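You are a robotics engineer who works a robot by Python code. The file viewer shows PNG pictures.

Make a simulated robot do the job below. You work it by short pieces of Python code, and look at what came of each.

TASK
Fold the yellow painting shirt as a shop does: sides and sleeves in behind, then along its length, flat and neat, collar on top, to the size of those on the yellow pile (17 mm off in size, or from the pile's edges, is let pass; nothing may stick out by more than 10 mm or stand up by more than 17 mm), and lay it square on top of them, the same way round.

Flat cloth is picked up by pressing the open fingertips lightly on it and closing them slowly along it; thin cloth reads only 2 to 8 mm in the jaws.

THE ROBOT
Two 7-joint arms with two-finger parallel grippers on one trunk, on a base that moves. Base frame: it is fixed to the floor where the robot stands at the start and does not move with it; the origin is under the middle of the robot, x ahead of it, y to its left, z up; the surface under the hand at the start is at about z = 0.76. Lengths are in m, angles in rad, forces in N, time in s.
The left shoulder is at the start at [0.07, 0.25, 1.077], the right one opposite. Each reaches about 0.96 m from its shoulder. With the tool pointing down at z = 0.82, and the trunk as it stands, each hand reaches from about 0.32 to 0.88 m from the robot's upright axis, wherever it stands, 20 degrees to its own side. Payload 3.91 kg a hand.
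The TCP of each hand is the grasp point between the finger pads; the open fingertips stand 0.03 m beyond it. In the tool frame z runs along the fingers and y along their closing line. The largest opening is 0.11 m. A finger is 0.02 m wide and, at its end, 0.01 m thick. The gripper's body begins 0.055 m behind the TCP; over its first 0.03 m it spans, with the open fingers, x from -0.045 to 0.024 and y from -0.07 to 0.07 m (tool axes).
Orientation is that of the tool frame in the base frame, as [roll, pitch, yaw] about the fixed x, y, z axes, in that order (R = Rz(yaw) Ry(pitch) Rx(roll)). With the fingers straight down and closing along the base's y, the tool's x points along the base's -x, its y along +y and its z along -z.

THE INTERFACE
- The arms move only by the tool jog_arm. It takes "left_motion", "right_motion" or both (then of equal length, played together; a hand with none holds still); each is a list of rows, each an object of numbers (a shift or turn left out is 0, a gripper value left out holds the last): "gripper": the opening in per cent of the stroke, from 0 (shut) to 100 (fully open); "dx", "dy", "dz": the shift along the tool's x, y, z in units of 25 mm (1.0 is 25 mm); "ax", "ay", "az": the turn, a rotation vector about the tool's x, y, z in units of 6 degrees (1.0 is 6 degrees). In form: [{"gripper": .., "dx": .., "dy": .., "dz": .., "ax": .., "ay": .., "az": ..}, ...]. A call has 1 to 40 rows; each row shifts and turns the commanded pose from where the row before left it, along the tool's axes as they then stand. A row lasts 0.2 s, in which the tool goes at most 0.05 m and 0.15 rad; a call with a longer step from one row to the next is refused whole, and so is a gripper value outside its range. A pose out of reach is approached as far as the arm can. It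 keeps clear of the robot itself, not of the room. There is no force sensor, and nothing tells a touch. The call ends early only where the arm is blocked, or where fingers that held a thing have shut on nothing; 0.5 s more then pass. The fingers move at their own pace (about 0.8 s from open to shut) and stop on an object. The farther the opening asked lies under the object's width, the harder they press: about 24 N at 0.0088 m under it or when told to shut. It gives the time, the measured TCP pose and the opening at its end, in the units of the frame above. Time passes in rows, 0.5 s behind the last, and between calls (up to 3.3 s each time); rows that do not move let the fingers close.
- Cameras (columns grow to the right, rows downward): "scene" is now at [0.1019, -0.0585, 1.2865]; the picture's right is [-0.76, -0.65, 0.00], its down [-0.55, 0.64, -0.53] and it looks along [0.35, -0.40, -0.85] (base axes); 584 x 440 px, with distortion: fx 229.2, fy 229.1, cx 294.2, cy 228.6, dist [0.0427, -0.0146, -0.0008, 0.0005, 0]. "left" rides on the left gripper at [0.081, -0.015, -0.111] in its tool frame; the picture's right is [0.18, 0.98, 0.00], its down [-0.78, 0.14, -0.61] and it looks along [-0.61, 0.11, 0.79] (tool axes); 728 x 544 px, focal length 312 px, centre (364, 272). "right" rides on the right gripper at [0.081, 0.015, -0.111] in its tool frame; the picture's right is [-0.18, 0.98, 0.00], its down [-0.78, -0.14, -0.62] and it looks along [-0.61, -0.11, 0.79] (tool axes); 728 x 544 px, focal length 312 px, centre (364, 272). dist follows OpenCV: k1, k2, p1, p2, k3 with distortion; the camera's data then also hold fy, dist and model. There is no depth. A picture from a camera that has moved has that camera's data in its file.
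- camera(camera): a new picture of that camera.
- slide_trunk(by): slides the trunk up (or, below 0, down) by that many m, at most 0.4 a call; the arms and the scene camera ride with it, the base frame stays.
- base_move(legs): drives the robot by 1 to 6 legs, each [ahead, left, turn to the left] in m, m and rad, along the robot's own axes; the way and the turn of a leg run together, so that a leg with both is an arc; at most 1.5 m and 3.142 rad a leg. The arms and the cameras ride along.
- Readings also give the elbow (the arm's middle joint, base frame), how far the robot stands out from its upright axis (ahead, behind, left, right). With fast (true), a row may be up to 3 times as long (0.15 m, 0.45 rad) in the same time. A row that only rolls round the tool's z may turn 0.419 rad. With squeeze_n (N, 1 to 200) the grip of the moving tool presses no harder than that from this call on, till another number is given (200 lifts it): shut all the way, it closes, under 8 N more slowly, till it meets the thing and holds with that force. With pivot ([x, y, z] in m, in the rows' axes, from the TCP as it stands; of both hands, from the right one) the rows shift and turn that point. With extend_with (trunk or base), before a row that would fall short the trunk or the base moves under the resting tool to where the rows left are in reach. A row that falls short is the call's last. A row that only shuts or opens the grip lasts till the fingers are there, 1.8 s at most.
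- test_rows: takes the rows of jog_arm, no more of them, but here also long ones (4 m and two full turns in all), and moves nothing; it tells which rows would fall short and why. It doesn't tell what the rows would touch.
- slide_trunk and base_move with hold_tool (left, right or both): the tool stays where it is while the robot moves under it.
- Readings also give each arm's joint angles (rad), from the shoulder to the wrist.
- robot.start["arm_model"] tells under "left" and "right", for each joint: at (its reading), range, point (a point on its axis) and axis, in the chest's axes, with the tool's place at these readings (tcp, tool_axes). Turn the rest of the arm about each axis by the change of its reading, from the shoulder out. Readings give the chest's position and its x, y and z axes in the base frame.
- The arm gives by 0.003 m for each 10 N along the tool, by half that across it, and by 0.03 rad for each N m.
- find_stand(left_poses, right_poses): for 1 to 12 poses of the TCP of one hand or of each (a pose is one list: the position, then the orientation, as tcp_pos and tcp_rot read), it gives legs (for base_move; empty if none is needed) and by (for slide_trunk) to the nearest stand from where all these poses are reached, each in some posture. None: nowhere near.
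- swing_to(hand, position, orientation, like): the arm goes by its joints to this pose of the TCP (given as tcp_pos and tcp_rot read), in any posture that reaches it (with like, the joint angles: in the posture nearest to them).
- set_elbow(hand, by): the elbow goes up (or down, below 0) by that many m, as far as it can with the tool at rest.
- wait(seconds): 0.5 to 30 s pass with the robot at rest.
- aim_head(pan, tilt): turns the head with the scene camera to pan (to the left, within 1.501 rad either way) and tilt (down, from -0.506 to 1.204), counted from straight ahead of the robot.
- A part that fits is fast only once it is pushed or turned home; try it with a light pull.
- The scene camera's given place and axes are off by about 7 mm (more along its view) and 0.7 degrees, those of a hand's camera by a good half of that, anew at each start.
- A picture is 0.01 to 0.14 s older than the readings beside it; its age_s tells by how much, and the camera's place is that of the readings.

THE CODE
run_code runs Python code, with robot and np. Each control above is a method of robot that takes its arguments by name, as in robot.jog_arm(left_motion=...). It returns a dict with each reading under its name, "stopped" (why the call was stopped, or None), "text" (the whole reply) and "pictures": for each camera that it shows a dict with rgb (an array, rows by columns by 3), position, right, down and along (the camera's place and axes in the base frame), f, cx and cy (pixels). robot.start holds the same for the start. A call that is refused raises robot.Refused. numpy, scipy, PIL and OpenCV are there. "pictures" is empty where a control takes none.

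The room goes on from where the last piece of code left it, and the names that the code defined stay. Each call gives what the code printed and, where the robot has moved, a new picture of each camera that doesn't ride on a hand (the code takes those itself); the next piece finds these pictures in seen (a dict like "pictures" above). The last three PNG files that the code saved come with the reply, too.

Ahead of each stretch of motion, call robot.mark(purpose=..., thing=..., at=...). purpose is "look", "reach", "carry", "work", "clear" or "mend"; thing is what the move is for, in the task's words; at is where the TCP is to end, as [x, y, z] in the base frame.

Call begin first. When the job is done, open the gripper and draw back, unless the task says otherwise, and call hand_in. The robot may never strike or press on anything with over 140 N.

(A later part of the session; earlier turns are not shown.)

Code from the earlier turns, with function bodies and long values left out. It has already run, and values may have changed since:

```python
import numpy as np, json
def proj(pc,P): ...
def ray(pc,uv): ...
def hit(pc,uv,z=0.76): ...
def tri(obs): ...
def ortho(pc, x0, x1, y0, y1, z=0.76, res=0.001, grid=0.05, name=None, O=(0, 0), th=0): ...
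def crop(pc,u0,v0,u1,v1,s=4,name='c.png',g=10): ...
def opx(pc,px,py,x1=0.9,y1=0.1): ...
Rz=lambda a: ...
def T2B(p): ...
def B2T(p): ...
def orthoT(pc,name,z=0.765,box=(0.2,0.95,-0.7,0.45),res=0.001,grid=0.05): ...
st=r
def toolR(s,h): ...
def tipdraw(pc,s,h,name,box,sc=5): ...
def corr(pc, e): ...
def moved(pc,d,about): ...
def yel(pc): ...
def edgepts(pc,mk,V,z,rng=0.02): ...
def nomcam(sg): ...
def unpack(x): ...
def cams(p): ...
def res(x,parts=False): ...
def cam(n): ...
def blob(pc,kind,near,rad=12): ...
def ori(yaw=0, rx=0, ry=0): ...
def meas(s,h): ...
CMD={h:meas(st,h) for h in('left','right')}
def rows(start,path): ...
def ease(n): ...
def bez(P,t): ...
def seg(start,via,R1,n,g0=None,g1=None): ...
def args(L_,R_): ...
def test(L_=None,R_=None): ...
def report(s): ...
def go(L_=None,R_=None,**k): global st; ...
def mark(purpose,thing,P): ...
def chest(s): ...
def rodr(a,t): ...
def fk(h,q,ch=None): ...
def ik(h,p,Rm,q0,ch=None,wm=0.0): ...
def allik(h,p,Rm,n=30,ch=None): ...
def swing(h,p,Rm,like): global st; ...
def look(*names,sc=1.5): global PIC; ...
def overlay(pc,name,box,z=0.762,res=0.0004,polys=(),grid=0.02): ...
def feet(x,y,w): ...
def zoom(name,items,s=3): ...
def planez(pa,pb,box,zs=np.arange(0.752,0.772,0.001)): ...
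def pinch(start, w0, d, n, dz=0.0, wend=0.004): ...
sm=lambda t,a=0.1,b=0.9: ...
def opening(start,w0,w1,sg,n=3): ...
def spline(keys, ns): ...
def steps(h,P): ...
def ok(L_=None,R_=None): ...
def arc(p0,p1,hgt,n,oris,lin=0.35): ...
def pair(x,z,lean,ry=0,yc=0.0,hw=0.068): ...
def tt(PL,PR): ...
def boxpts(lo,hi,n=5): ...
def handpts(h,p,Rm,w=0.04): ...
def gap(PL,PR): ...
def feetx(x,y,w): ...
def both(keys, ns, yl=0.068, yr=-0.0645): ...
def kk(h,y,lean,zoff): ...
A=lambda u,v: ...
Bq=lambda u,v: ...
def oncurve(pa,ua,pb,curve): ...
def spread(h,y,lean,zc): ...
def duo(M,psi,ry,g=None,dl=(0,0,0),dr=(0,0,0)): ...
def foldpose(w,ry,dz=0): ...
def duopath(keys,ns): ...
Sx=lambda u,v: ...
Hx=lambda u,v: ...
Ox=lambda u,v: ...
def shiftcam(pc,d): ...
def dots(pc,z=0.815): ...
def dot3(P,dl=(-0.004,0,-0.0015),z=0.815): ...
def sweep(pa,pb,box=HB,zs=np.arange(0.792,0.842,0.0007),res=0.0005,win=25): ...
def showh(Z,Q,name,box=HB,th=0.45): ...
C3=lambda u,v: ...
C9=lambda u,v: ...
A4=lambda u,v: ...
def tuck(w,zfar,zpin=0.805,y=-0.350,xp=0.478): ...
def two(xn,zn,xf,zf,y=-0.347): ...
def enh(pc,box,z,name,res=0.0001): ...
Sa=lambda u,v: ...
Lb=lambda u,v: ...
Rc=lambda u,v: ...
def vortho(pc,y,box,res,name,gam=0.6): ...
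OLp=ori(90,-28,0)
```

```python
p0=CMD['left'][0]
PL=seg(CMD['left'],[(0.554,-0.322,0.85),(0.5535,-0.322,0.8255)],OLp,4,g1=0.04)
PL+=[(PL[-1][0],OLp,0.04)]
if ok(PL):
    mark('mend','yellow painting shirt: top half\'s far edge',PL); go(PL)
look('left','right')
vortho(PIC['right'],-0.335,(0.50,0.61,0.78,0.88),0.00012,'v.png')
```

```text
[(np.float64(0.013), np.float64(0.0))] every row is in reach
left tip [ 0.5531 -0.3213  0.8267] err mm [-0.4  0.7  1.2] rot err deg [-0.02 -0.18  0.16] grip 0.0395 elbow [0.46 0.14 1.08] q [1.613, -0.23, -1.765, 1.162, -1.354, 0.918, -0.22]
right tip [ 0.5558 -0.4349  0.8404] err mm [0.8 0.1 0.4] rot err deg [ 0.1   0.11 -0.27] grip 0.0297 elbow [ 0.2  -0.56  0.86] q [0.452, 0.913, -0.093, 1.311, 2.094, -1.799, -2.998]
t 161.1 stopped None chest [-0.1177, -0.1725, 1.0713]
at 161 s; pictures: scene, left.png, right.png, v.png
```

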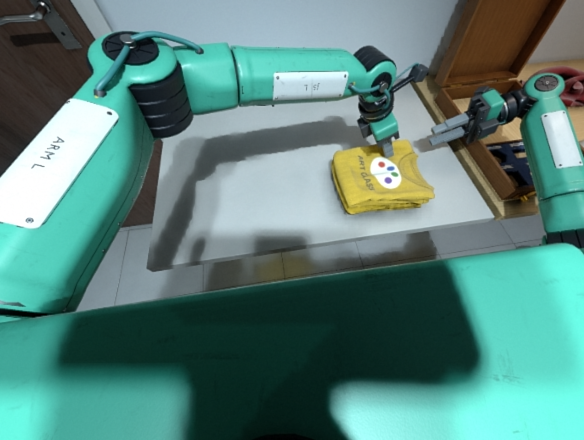

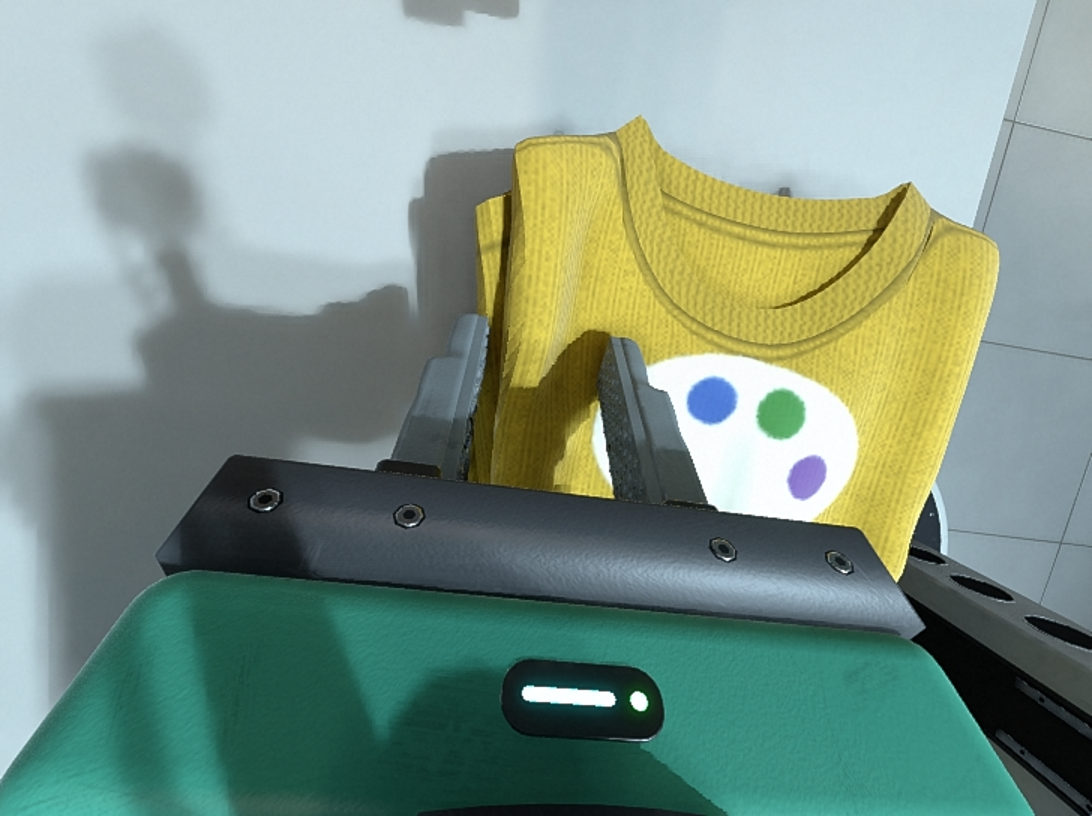

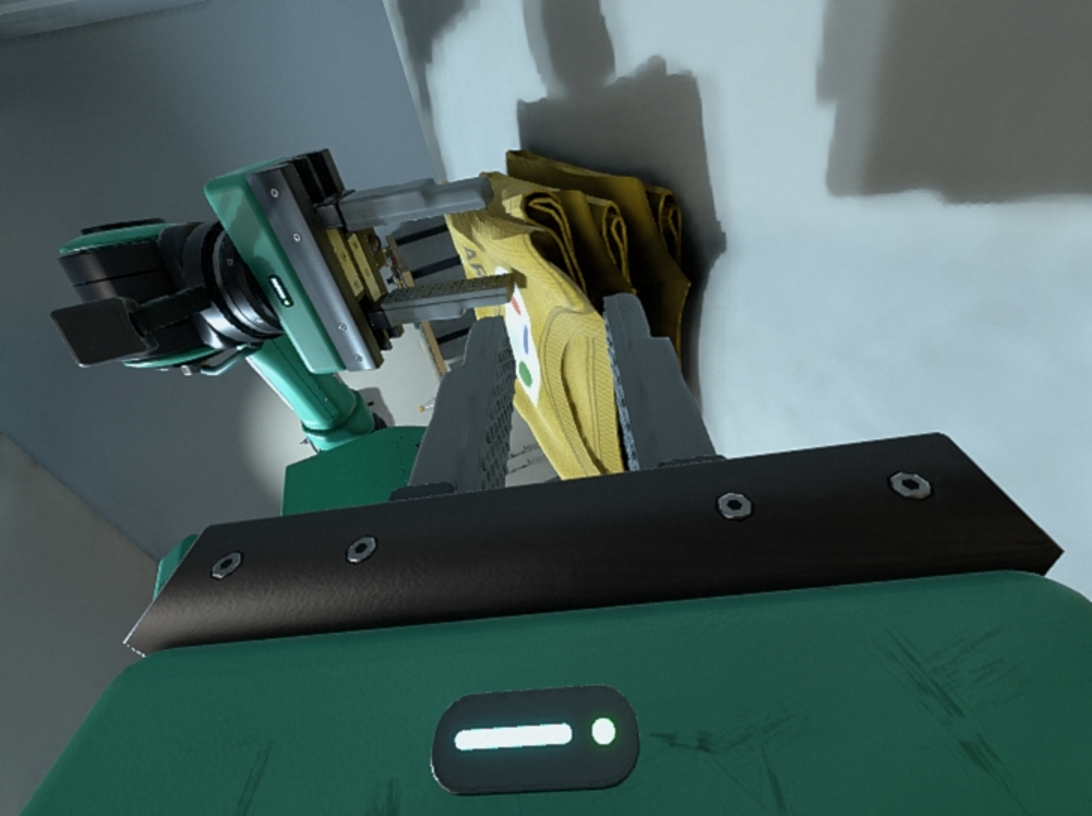

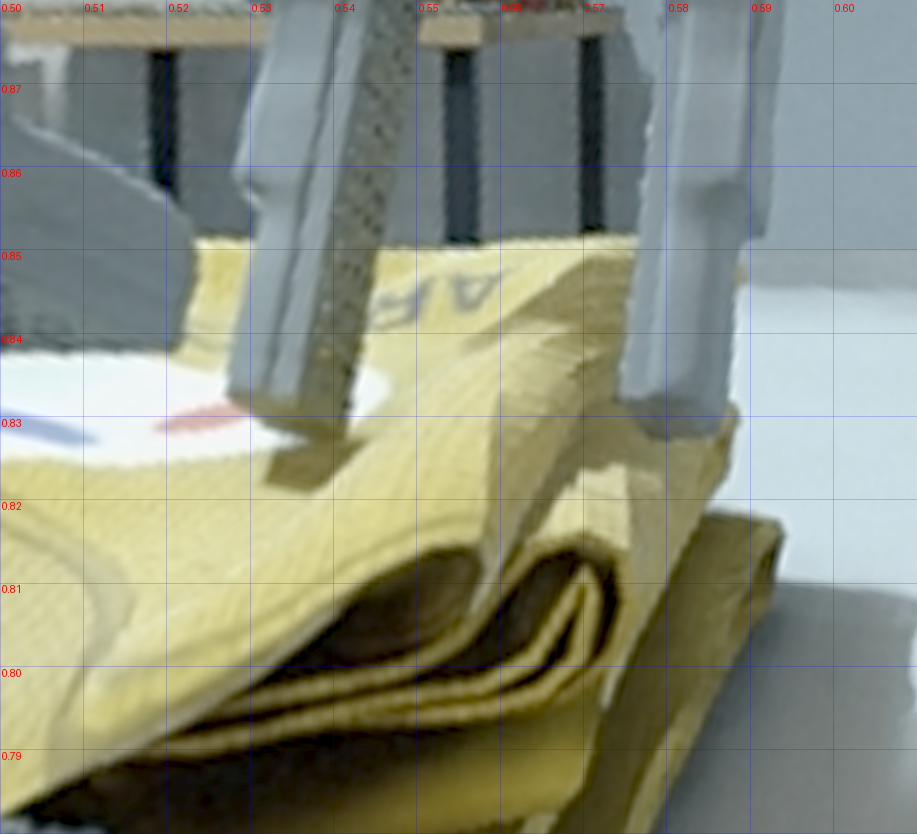

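```python
vortho(PIC['right'],-0.313,(0.50,0.60,0.79,0.86),0.0001,'v.png',gam=0.8)
overlay(PIC['left'],'o.png',(0.50,0.61,-0.42,-0.28),z=0.825,res=0.00015,polys=feetx(0.553,-0.322,0.04),grid=0.01)
```

```text
at 161 s; pictures: v.png, o.png
```

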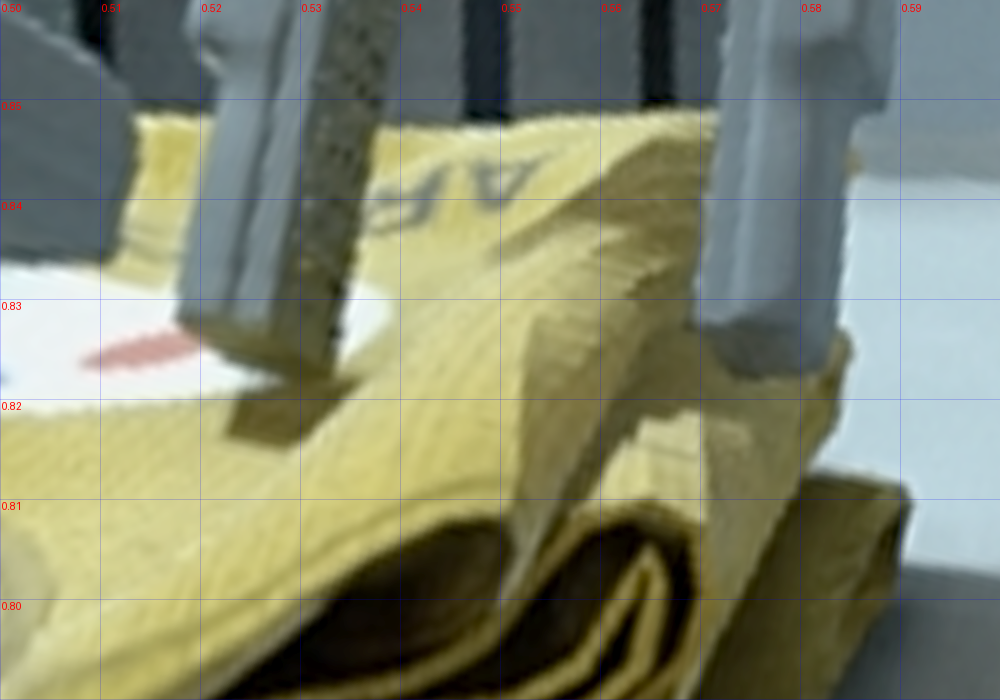

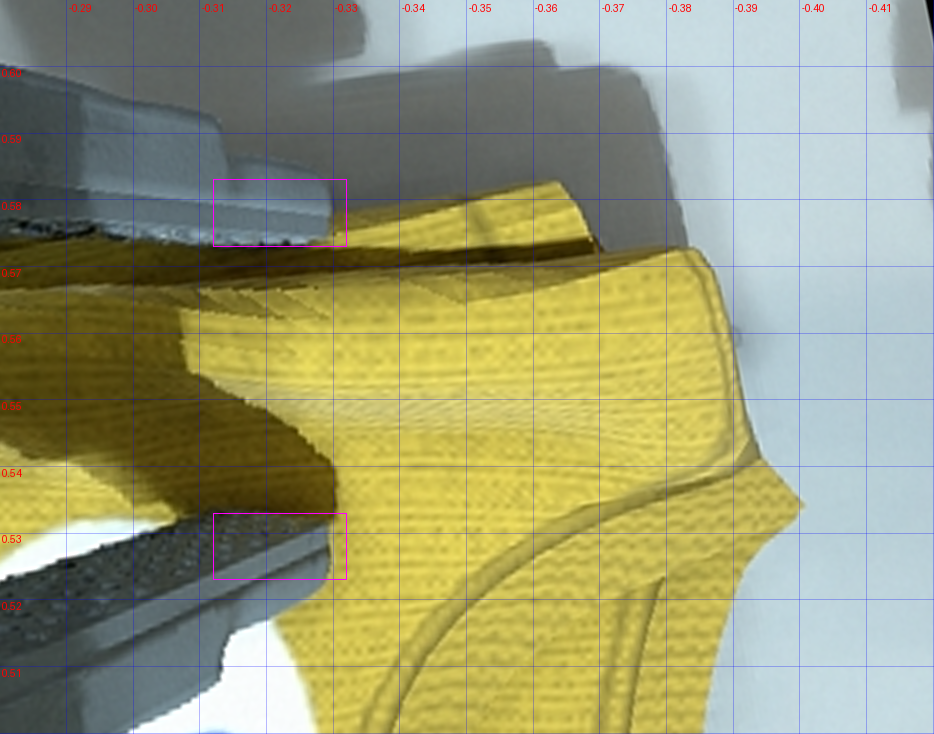

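```python
PL=pinch(CMD['left'],0.04,np.array([0,0,0.]),6,dz=-0.001)[1:]
q=PL[-1][0]
PL+=seg((q,OLp),[q+np.array([0,0,0.012]),q+np.array([-0.004,0,0.025])],OLp,3,g1=0.0)
if ok(PL):
    mark('mend','yellow painting shirt: lift the top half\'s far edge',PL); go(PL)
look('left','right')
vortho(PIC['right'],-0.36,(0.50,0.61,0.78,0.89),0.00012,'v.png')
```

```text
[(np.float64(0.011), np.float64(0.0))] every row is in reach
left tip [ 0.5485 -0.3207  0.8502] err mm [-1.   1.3  0.7] rot err deg [-0.3  -0.18  0.05] grip 0.0053 elbow [0.46 0.14 1.1 ] q [1.646, -0.22, -1.74, 1.19, -1.344, 0.937, -0.201]
right tip [ 0.5558 -0.4349  0.8403] err mm [0.8 0.1 0.3] rot err deg [ 0.1   0.11 -0.27] grip 0.0297 elbow [ 0.2  -0.56  0.86] q [0.452, 0.913, -0.093, 1.311, 2.094, -1.799, -2.998]
t 169.9 stopped None chest [-0.1177, -0.1724, 1.0713]
at 170 s; pictures: scene, left.png, right.png, v.png
```

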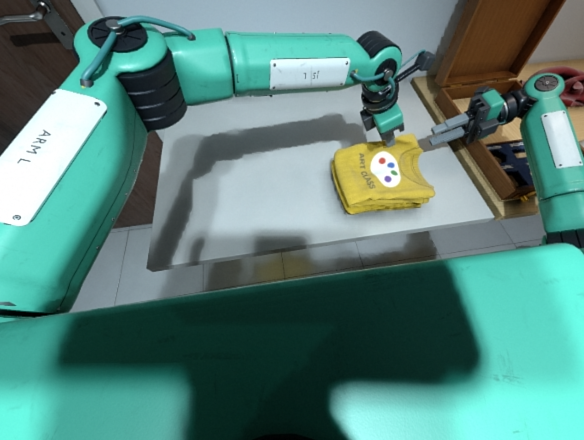

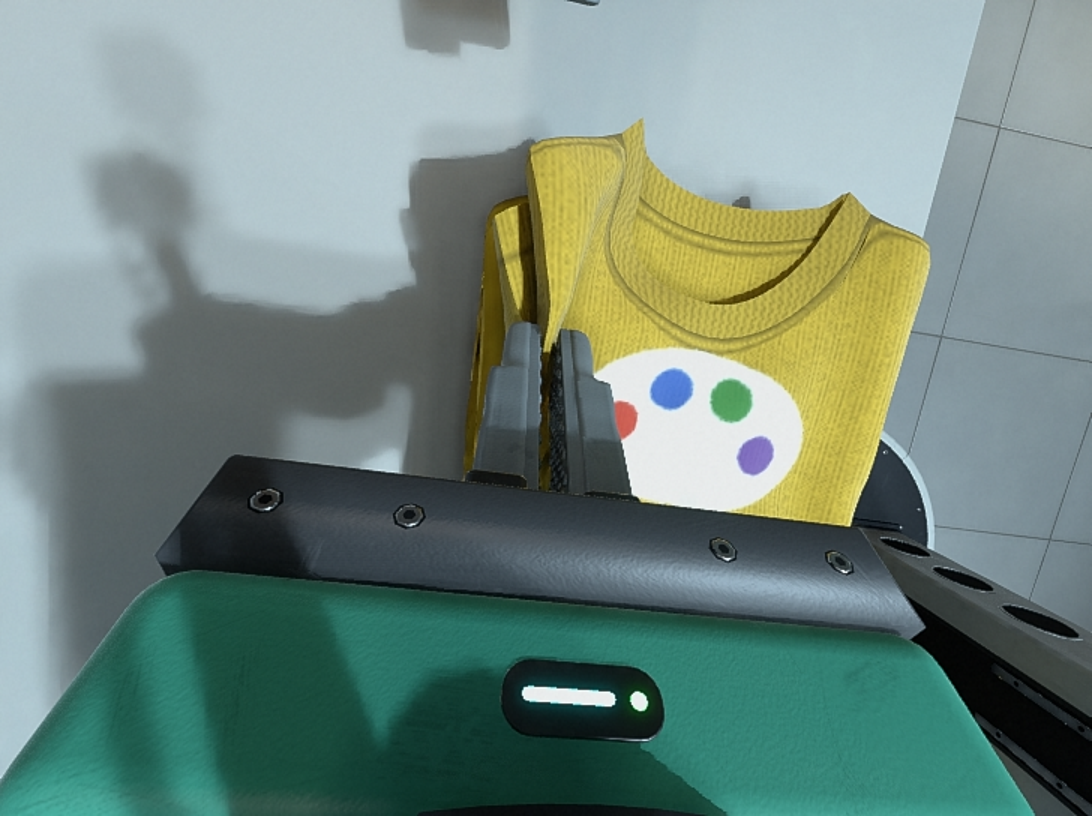

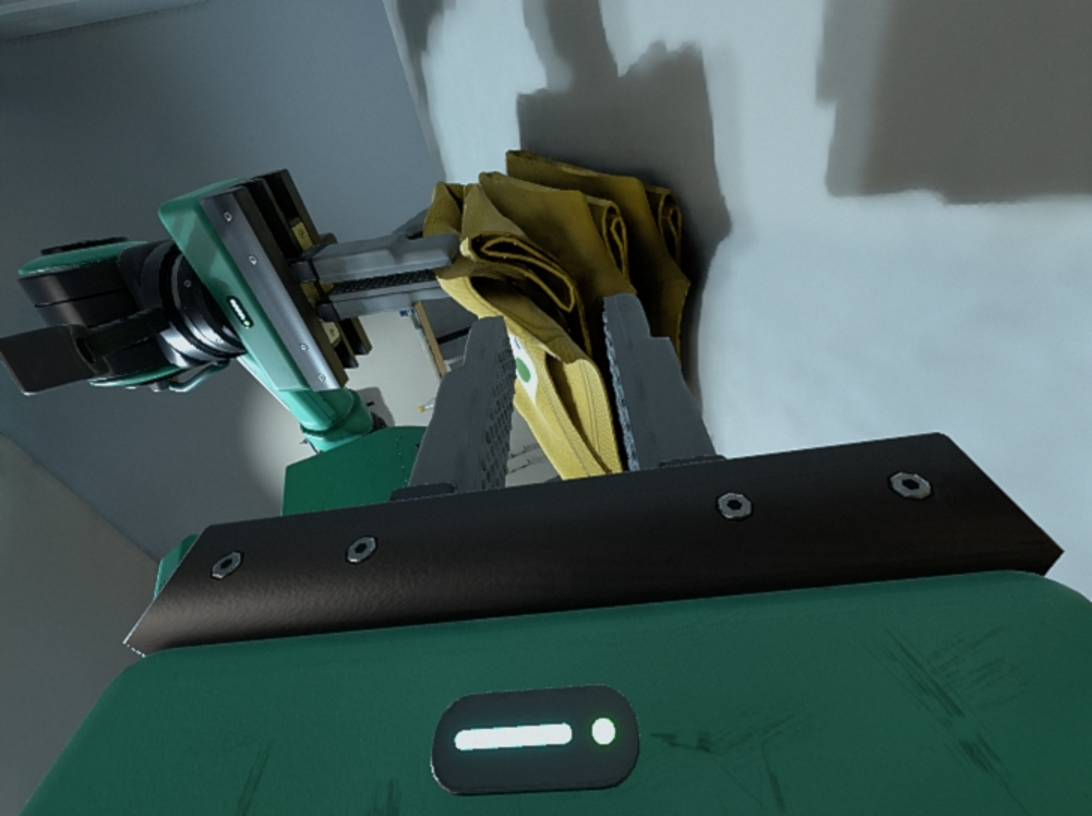

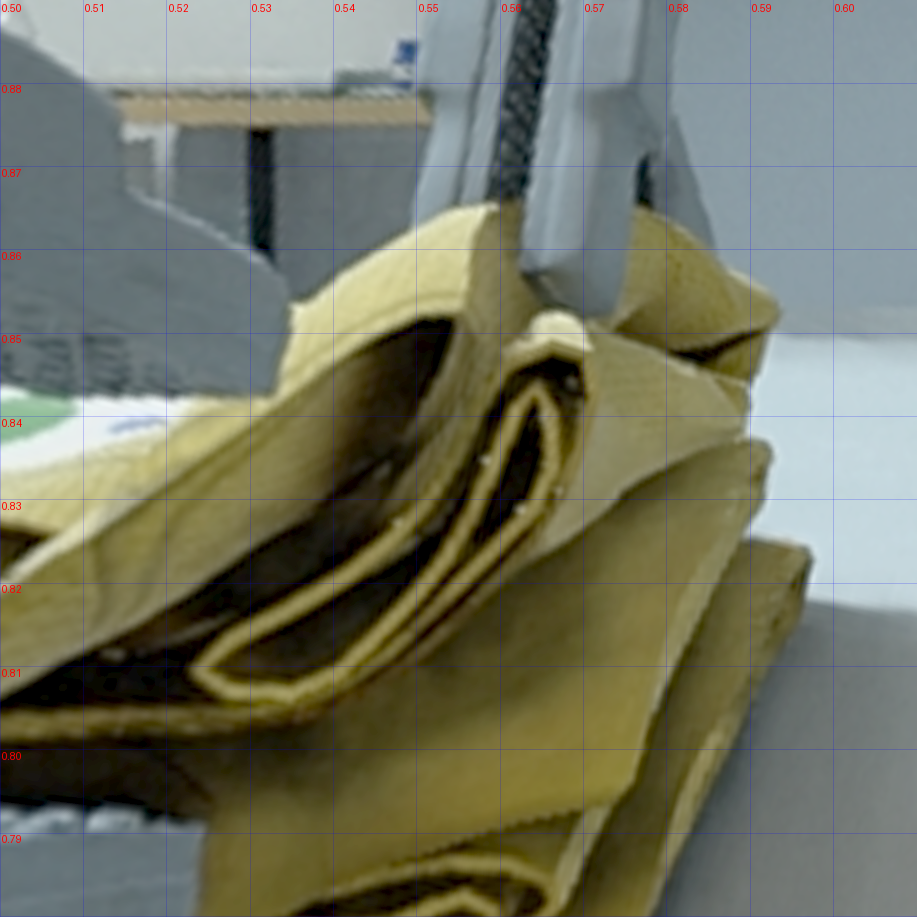

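```python
q=CMD['left'][0]
PL=seg(CMD['left'],[(0.544,-0.322,0.866),(0.528,-0.322,0.866)],OLp,5,g1=0.0)
if ok(PL):
    mark('mend','yellow painting shirt: roll the hem\'s far crease inward',PL); go(PL)
look('left','right')
vortho(PIC['right'],-0.36,(0.48,0.60,0.78,0.89),0.00012,'v.png')
```

```text
[(np.float64(0.007), np.float64(0.0))] every row is in reach
left tip [ 0.527  -0.3209  0.867 ] err mm [-1.   1.1  1. ] rot err deg [-0.3  -0.28  0.1 ] grip 0.0049 elbow [0.46 0.15 1.12] q [1.696, -0.211, -1.747, 1.265, -1.337, 0.923, -0.129]
right tip [ 0.5558 -0.4349  0.8404] err mm [0.8 0.1 0.4] rot err deg [ 0.22  0.11 -0.21] grip 0.0297 elbow [ 0.2  -0.56  0.86] q [0.452, 0.913, -0.093, 1.309, 2.094, -1.799, -3.0]
t 172.4 stopped None chest [-0.1178, -0.1724, 1.0717]
at 172 s; pictures: scene, left.png, right.png, v.png
```

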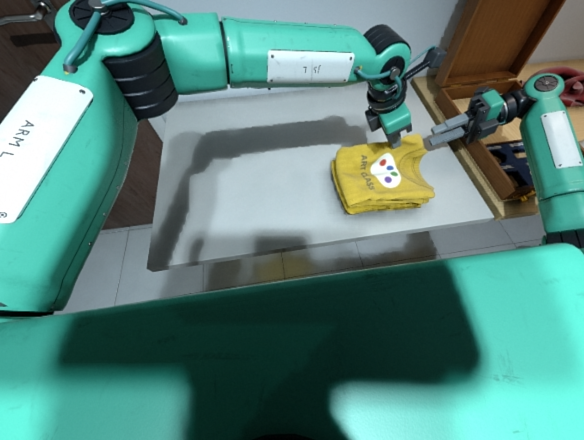

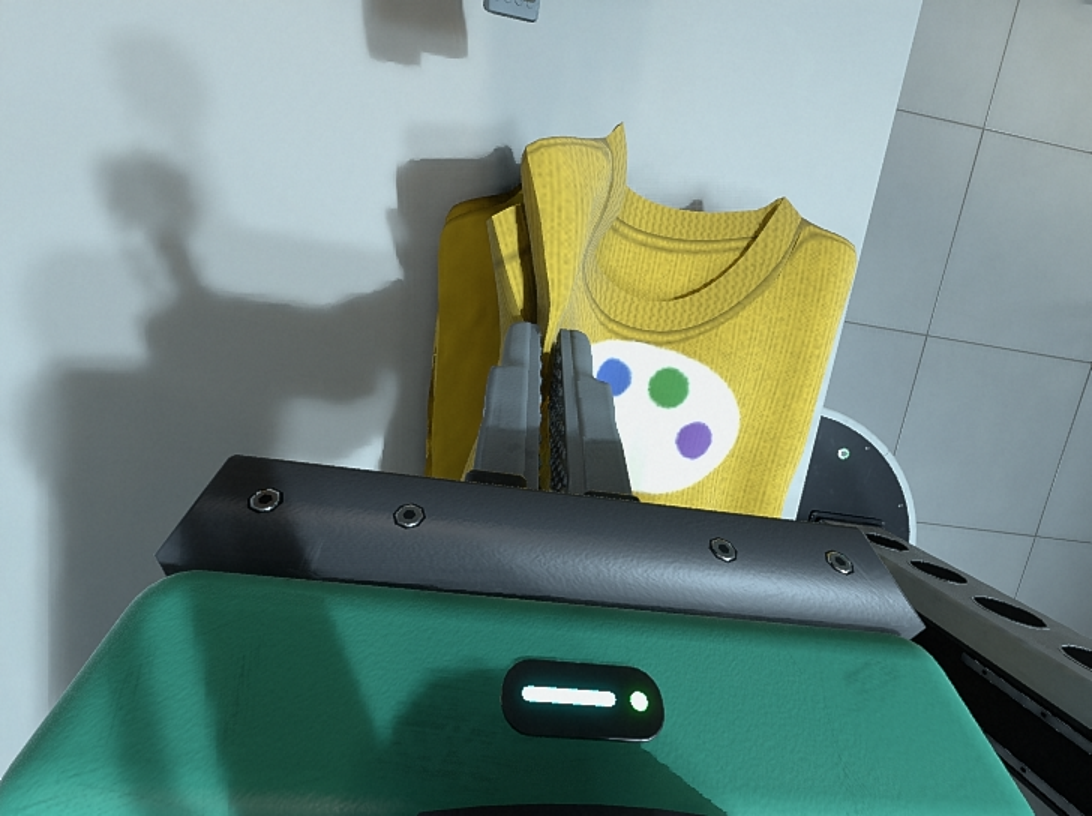

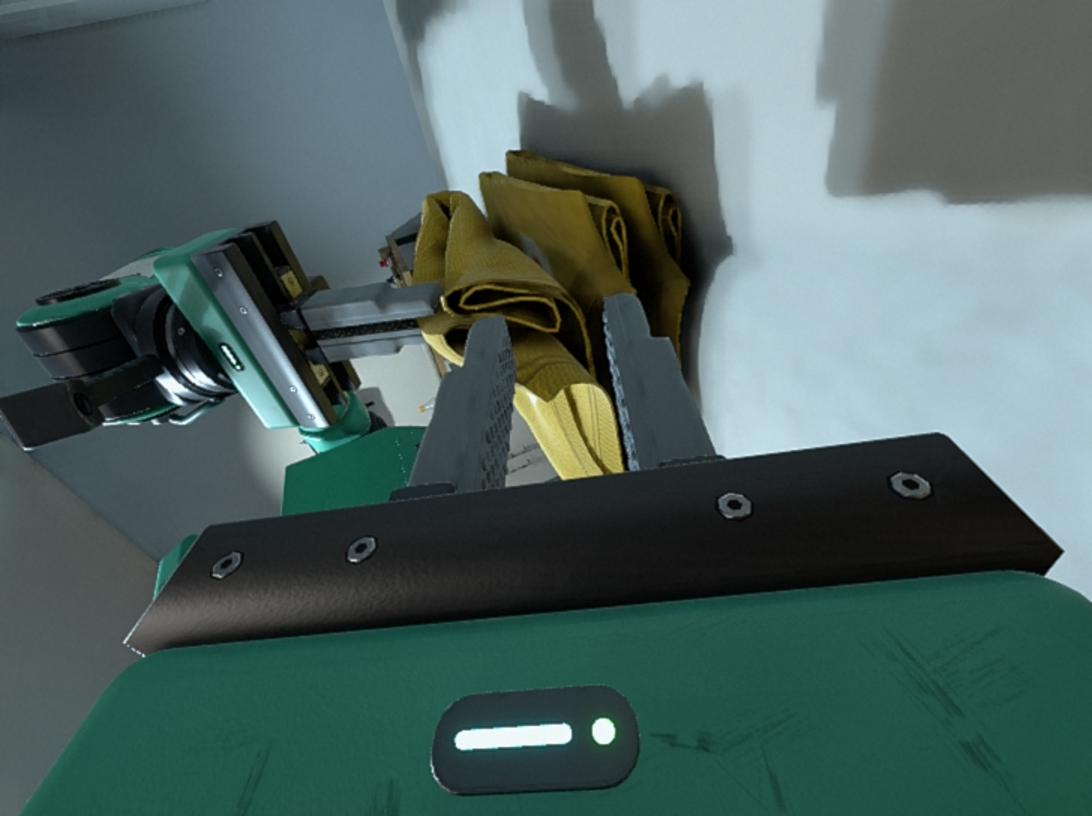

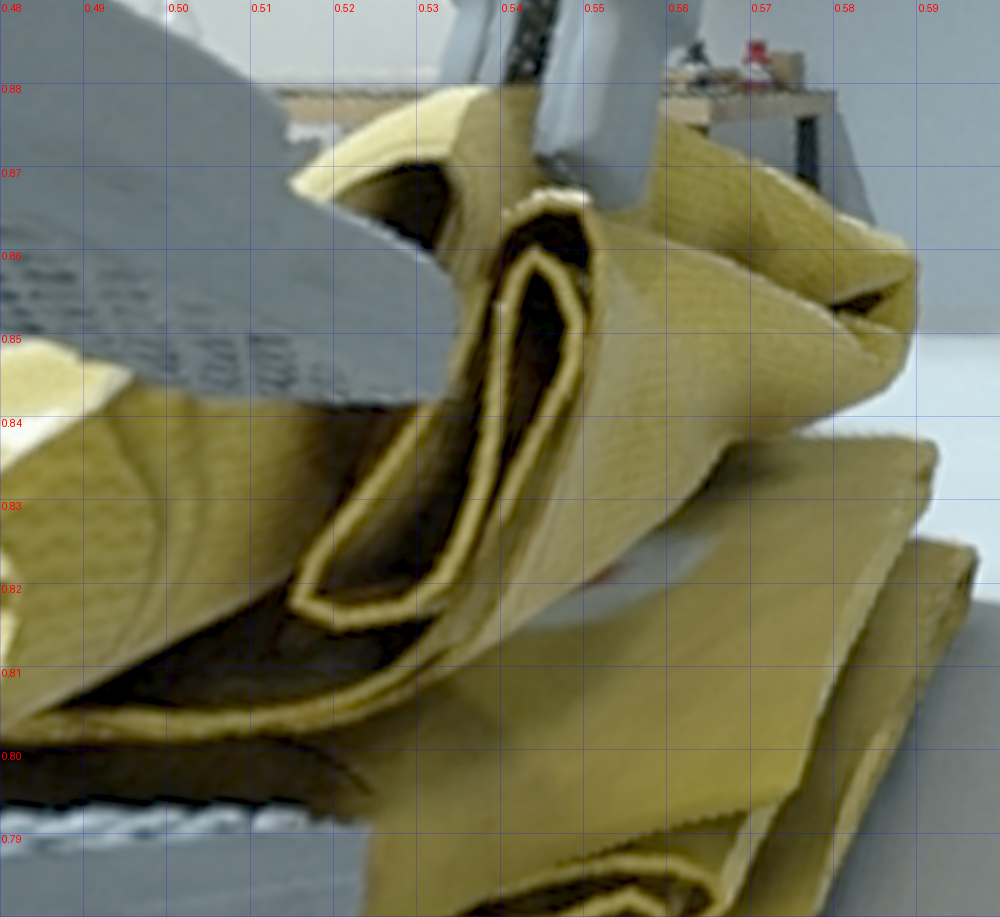

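```python
OLy=Rz(np.radians(-20))@OLp
PL=seg(CMD['left'],[(0.520,-0.322,0.866),(0.517,-0.322,0.859)],OLy,5,g1=0.0)
print(gap(PL,[CMD['right']]*len(PL)))
if ok(PL):
    mark('mend','yellow painting shirt: roll the hem\'s far crease inward',PL); go(PL)
look('left','right')
vortho(PIC['right'],-0.36,(0.48,0.60,0.78,0.89),0.00012,'v.png')
```

```text
0.077
[(np.float64(0.003), np.float64(0.089))] every row is in reach
left tip [ 0.5156 -0.321   0.8593] err mm [-1.4  1.   0.3] rot err deg [-0.03 -0.02  0.2 ] grip 0.0049 elbow [0.46 0.14 1.08] q [1.606, -0.234, -1.662, 1.155, -1.234, 1.073, -0.599]
right tip [ 0.5559 -0.435   0.8404] err mm [0.9 0.  0.4] rot err deg [ 0.1   0.11 -0.27] grip 0.0297 elbow [ 0.2  -0.56  0.86] q [0.452, 0.913, -0.093, 1.311, 2.094, -1.799, -3.0]
t 173.7 stopped None chest [-0.1178, -0.1725, 1.0717]
at 174 s; pictures: scene, left.png, right.png, v.png
```

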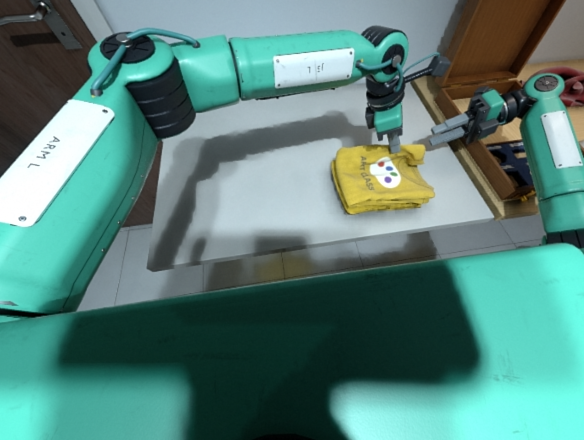

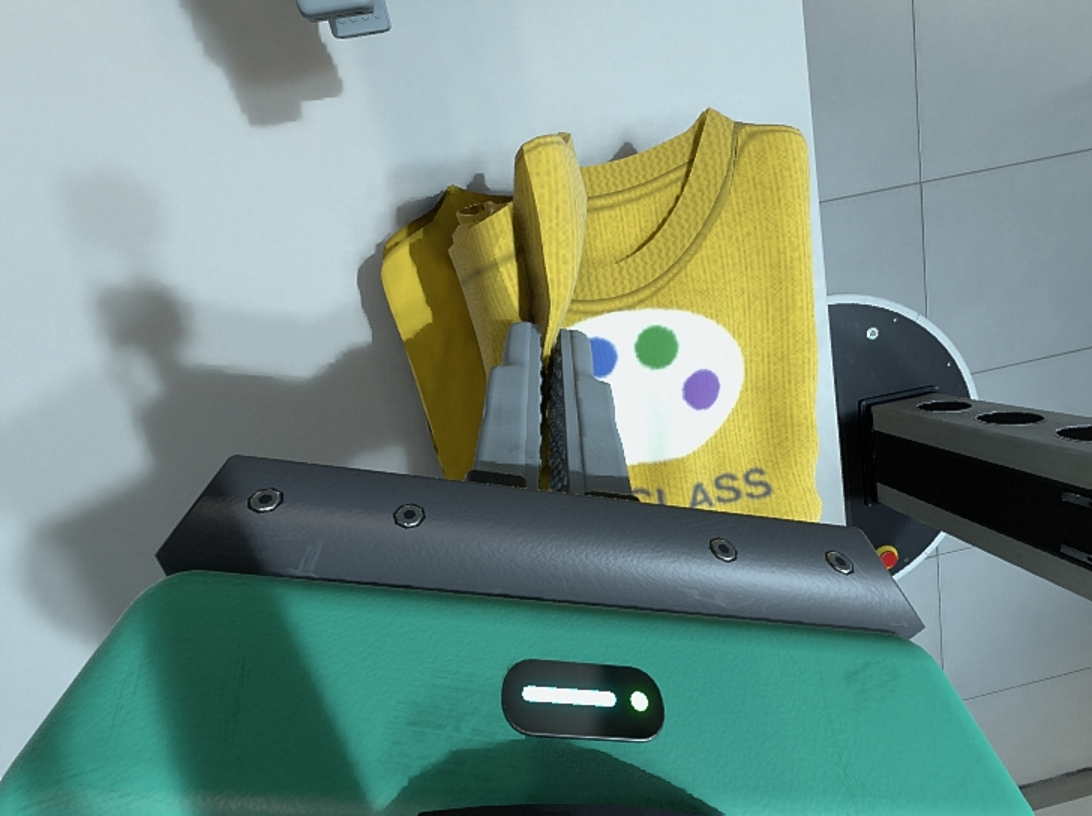

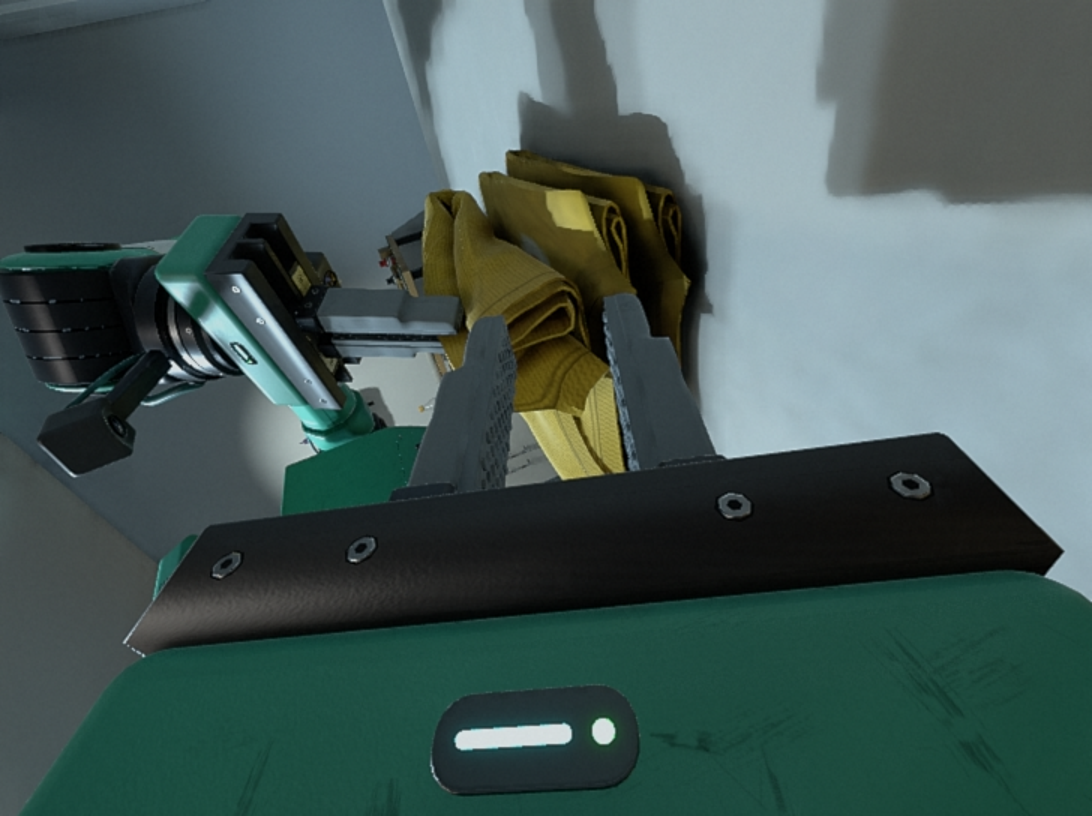

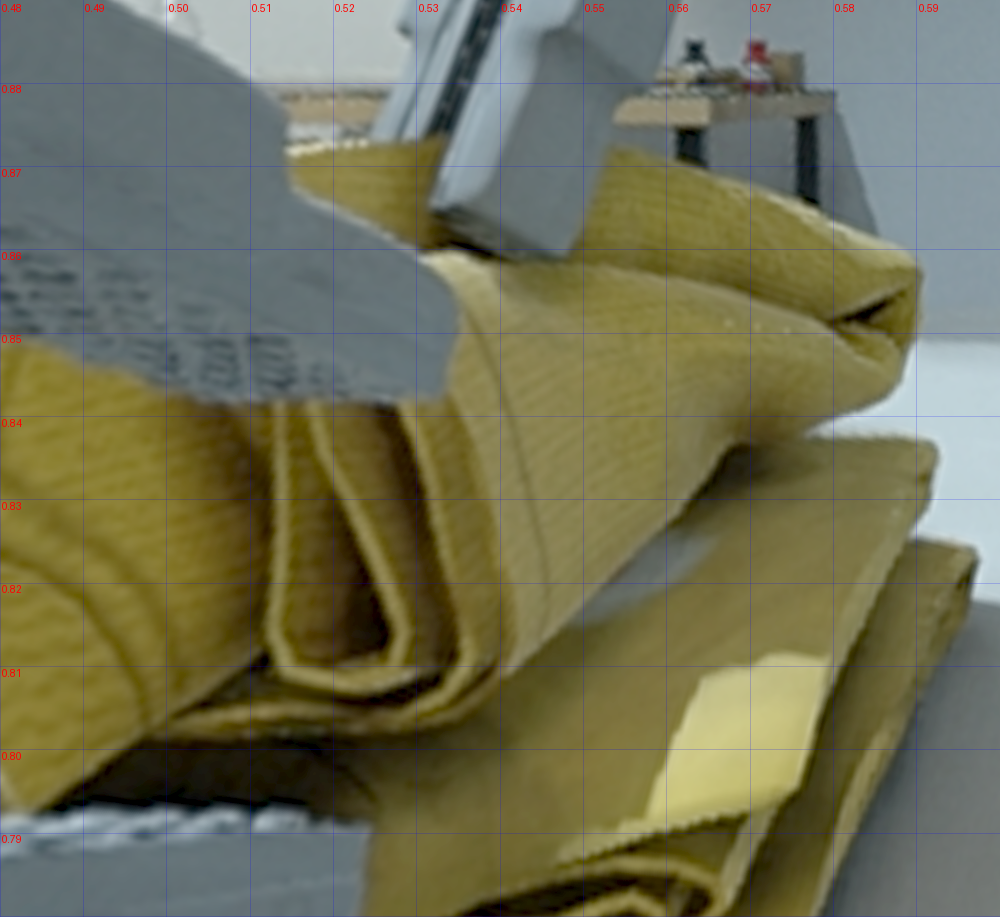

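```python
OLy=Rz(np.radians(-16))@OLp
PL=seg(CMD['left'],[(0.528,-0.322,0.853),(0.536,-0.322,0.842)],OLy,5,g1=0.0)
if ok(PL):
    mark('mend','yellow painting shirt: lay the far edge back',PL); go(PL)
look('left','right')
vortho(PIC['right'],-0.36,(0.48,0.60,0.78,0.89),0.00012,'v.png')
```

```text
[(np.float64(0.006), np.float64(0.018))] every row is in reach
left tip [ 0.5358 -0.3208  0.8422] err mm [-0.2  1.2  0.2] rot err deg [ 0.21 -0.25 -0.06] grip 0.0049 elbow [0.46 0.14 1.08] q [1.587, -0.239, -1.686, 1.11, -1.255, 1.047, -0.572]
right tip [ 0.5559 -0.4349  0.8404] err mm [0.9 0.1 0.4] rot err deg [ 0.22  0.11 -0.27] grip 0.0297 elbow [ 0.2  -0.56  0.86] q [0.452, 0.913, -0.093, 1.311, 2.094, -1.799, -3.0]
t 175.7 stopped None chest [-0.1177, -0.1725, 1.0717]
at 176 s; pictures: scene, left.png, right.png, v.png
```

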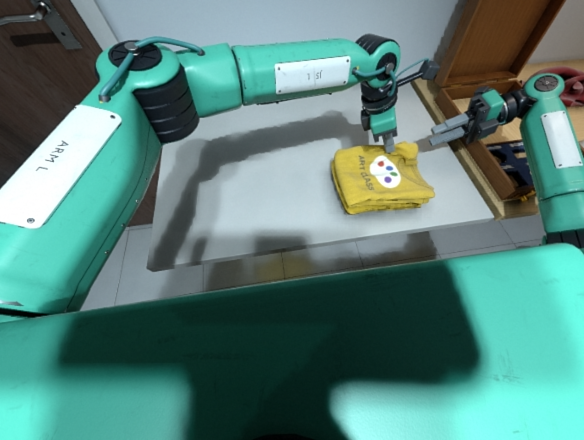

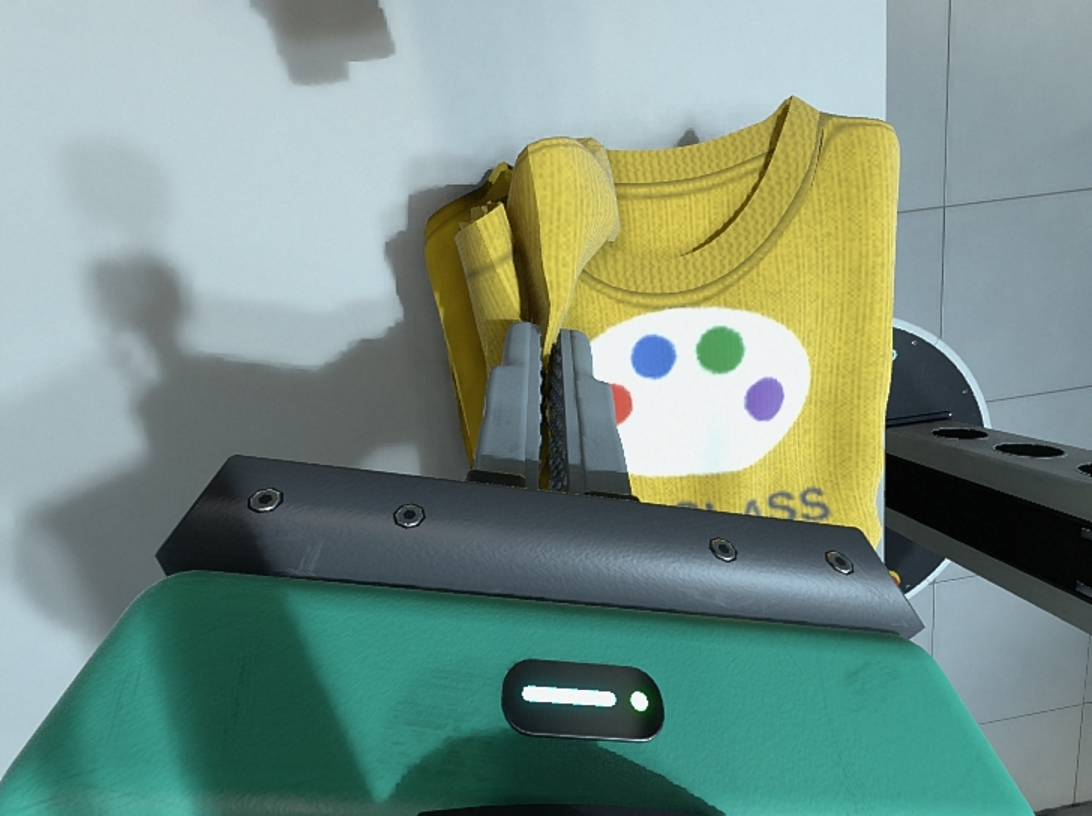

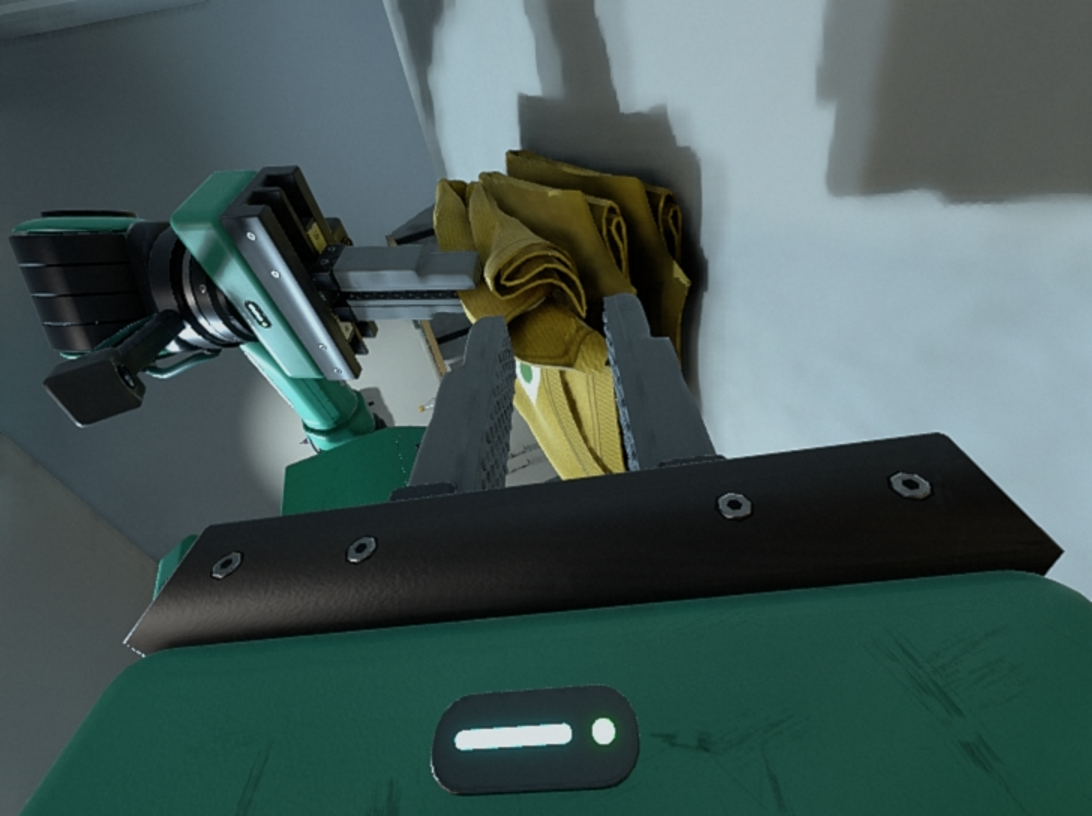

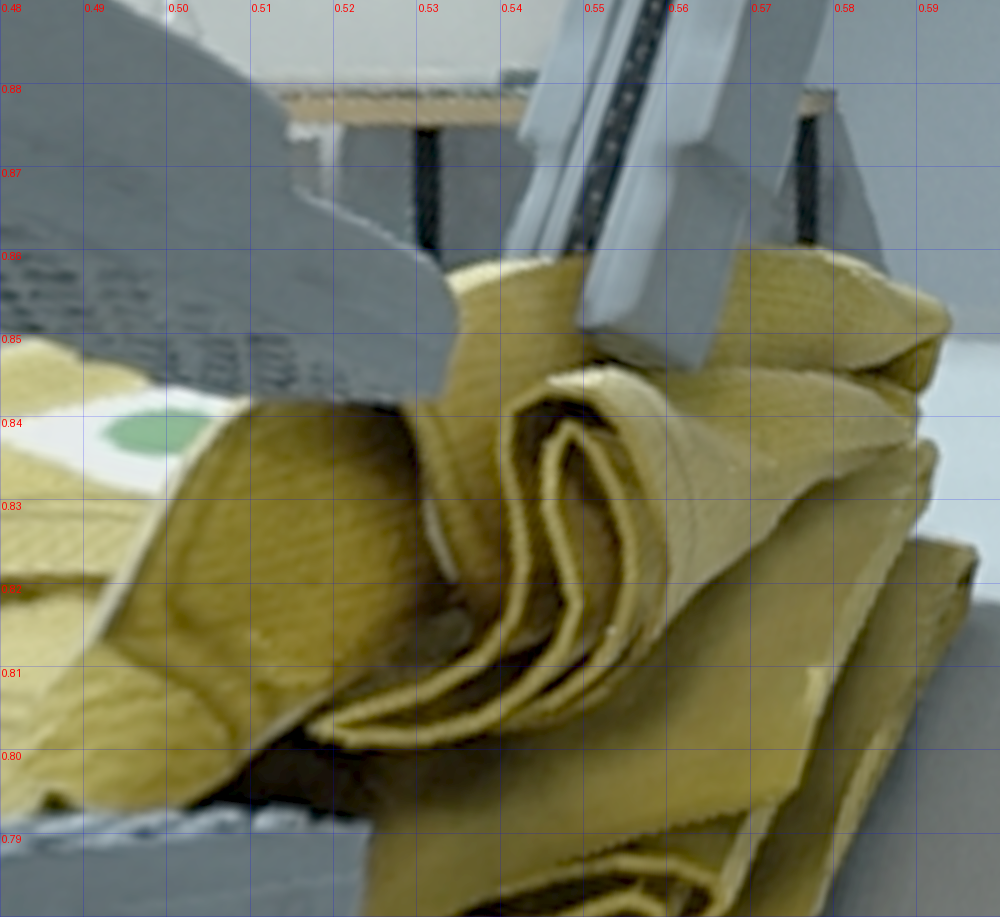

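```python
PL=seg(CMD['left'],[(0.548,-0.322,0.838),(0.555,-0.322,0.829)],OLp,5,g1=0.0)
if ok(PL):
    mark('mend','yellow painting shirt: lay the far edge back',PL); go(PL)
look('left','right')
vortho(PIC['right'],-0.36,(0.48,0.60,0.78,0.89),0.00012,'v.png')
```

```text
[(np.float64(0.005), np.float64(0.071))] every row is in reach
left tip [ 0.5539 -0.3213  0.8295] err mm [-1.1  0.7  0.5] rot err deg [-0.08 -0.18 -0.13] grip 0.0049 elbow [0.46 0.14 1.09] q [1.618, -0.23, -1.763, 1.159, -1.344, 0.918, -0.23]
right tip [ 0.5559 -0.4349  0.8404] err mm [0.9 0.1 0.4] rot err deg [ 0.22  0.11 -0.27] grip 0.0297 elbow [ 0.2  -0.56  0.86] q [0.452, 0.913, -0.093, 1.311, 2.094, -1.799, -3.0]
t 179.3 stopped None chest [-0.1177, -0.1725, 1.0717]
at 179 s; pictures: scene, left.png, right.png, v.png
```

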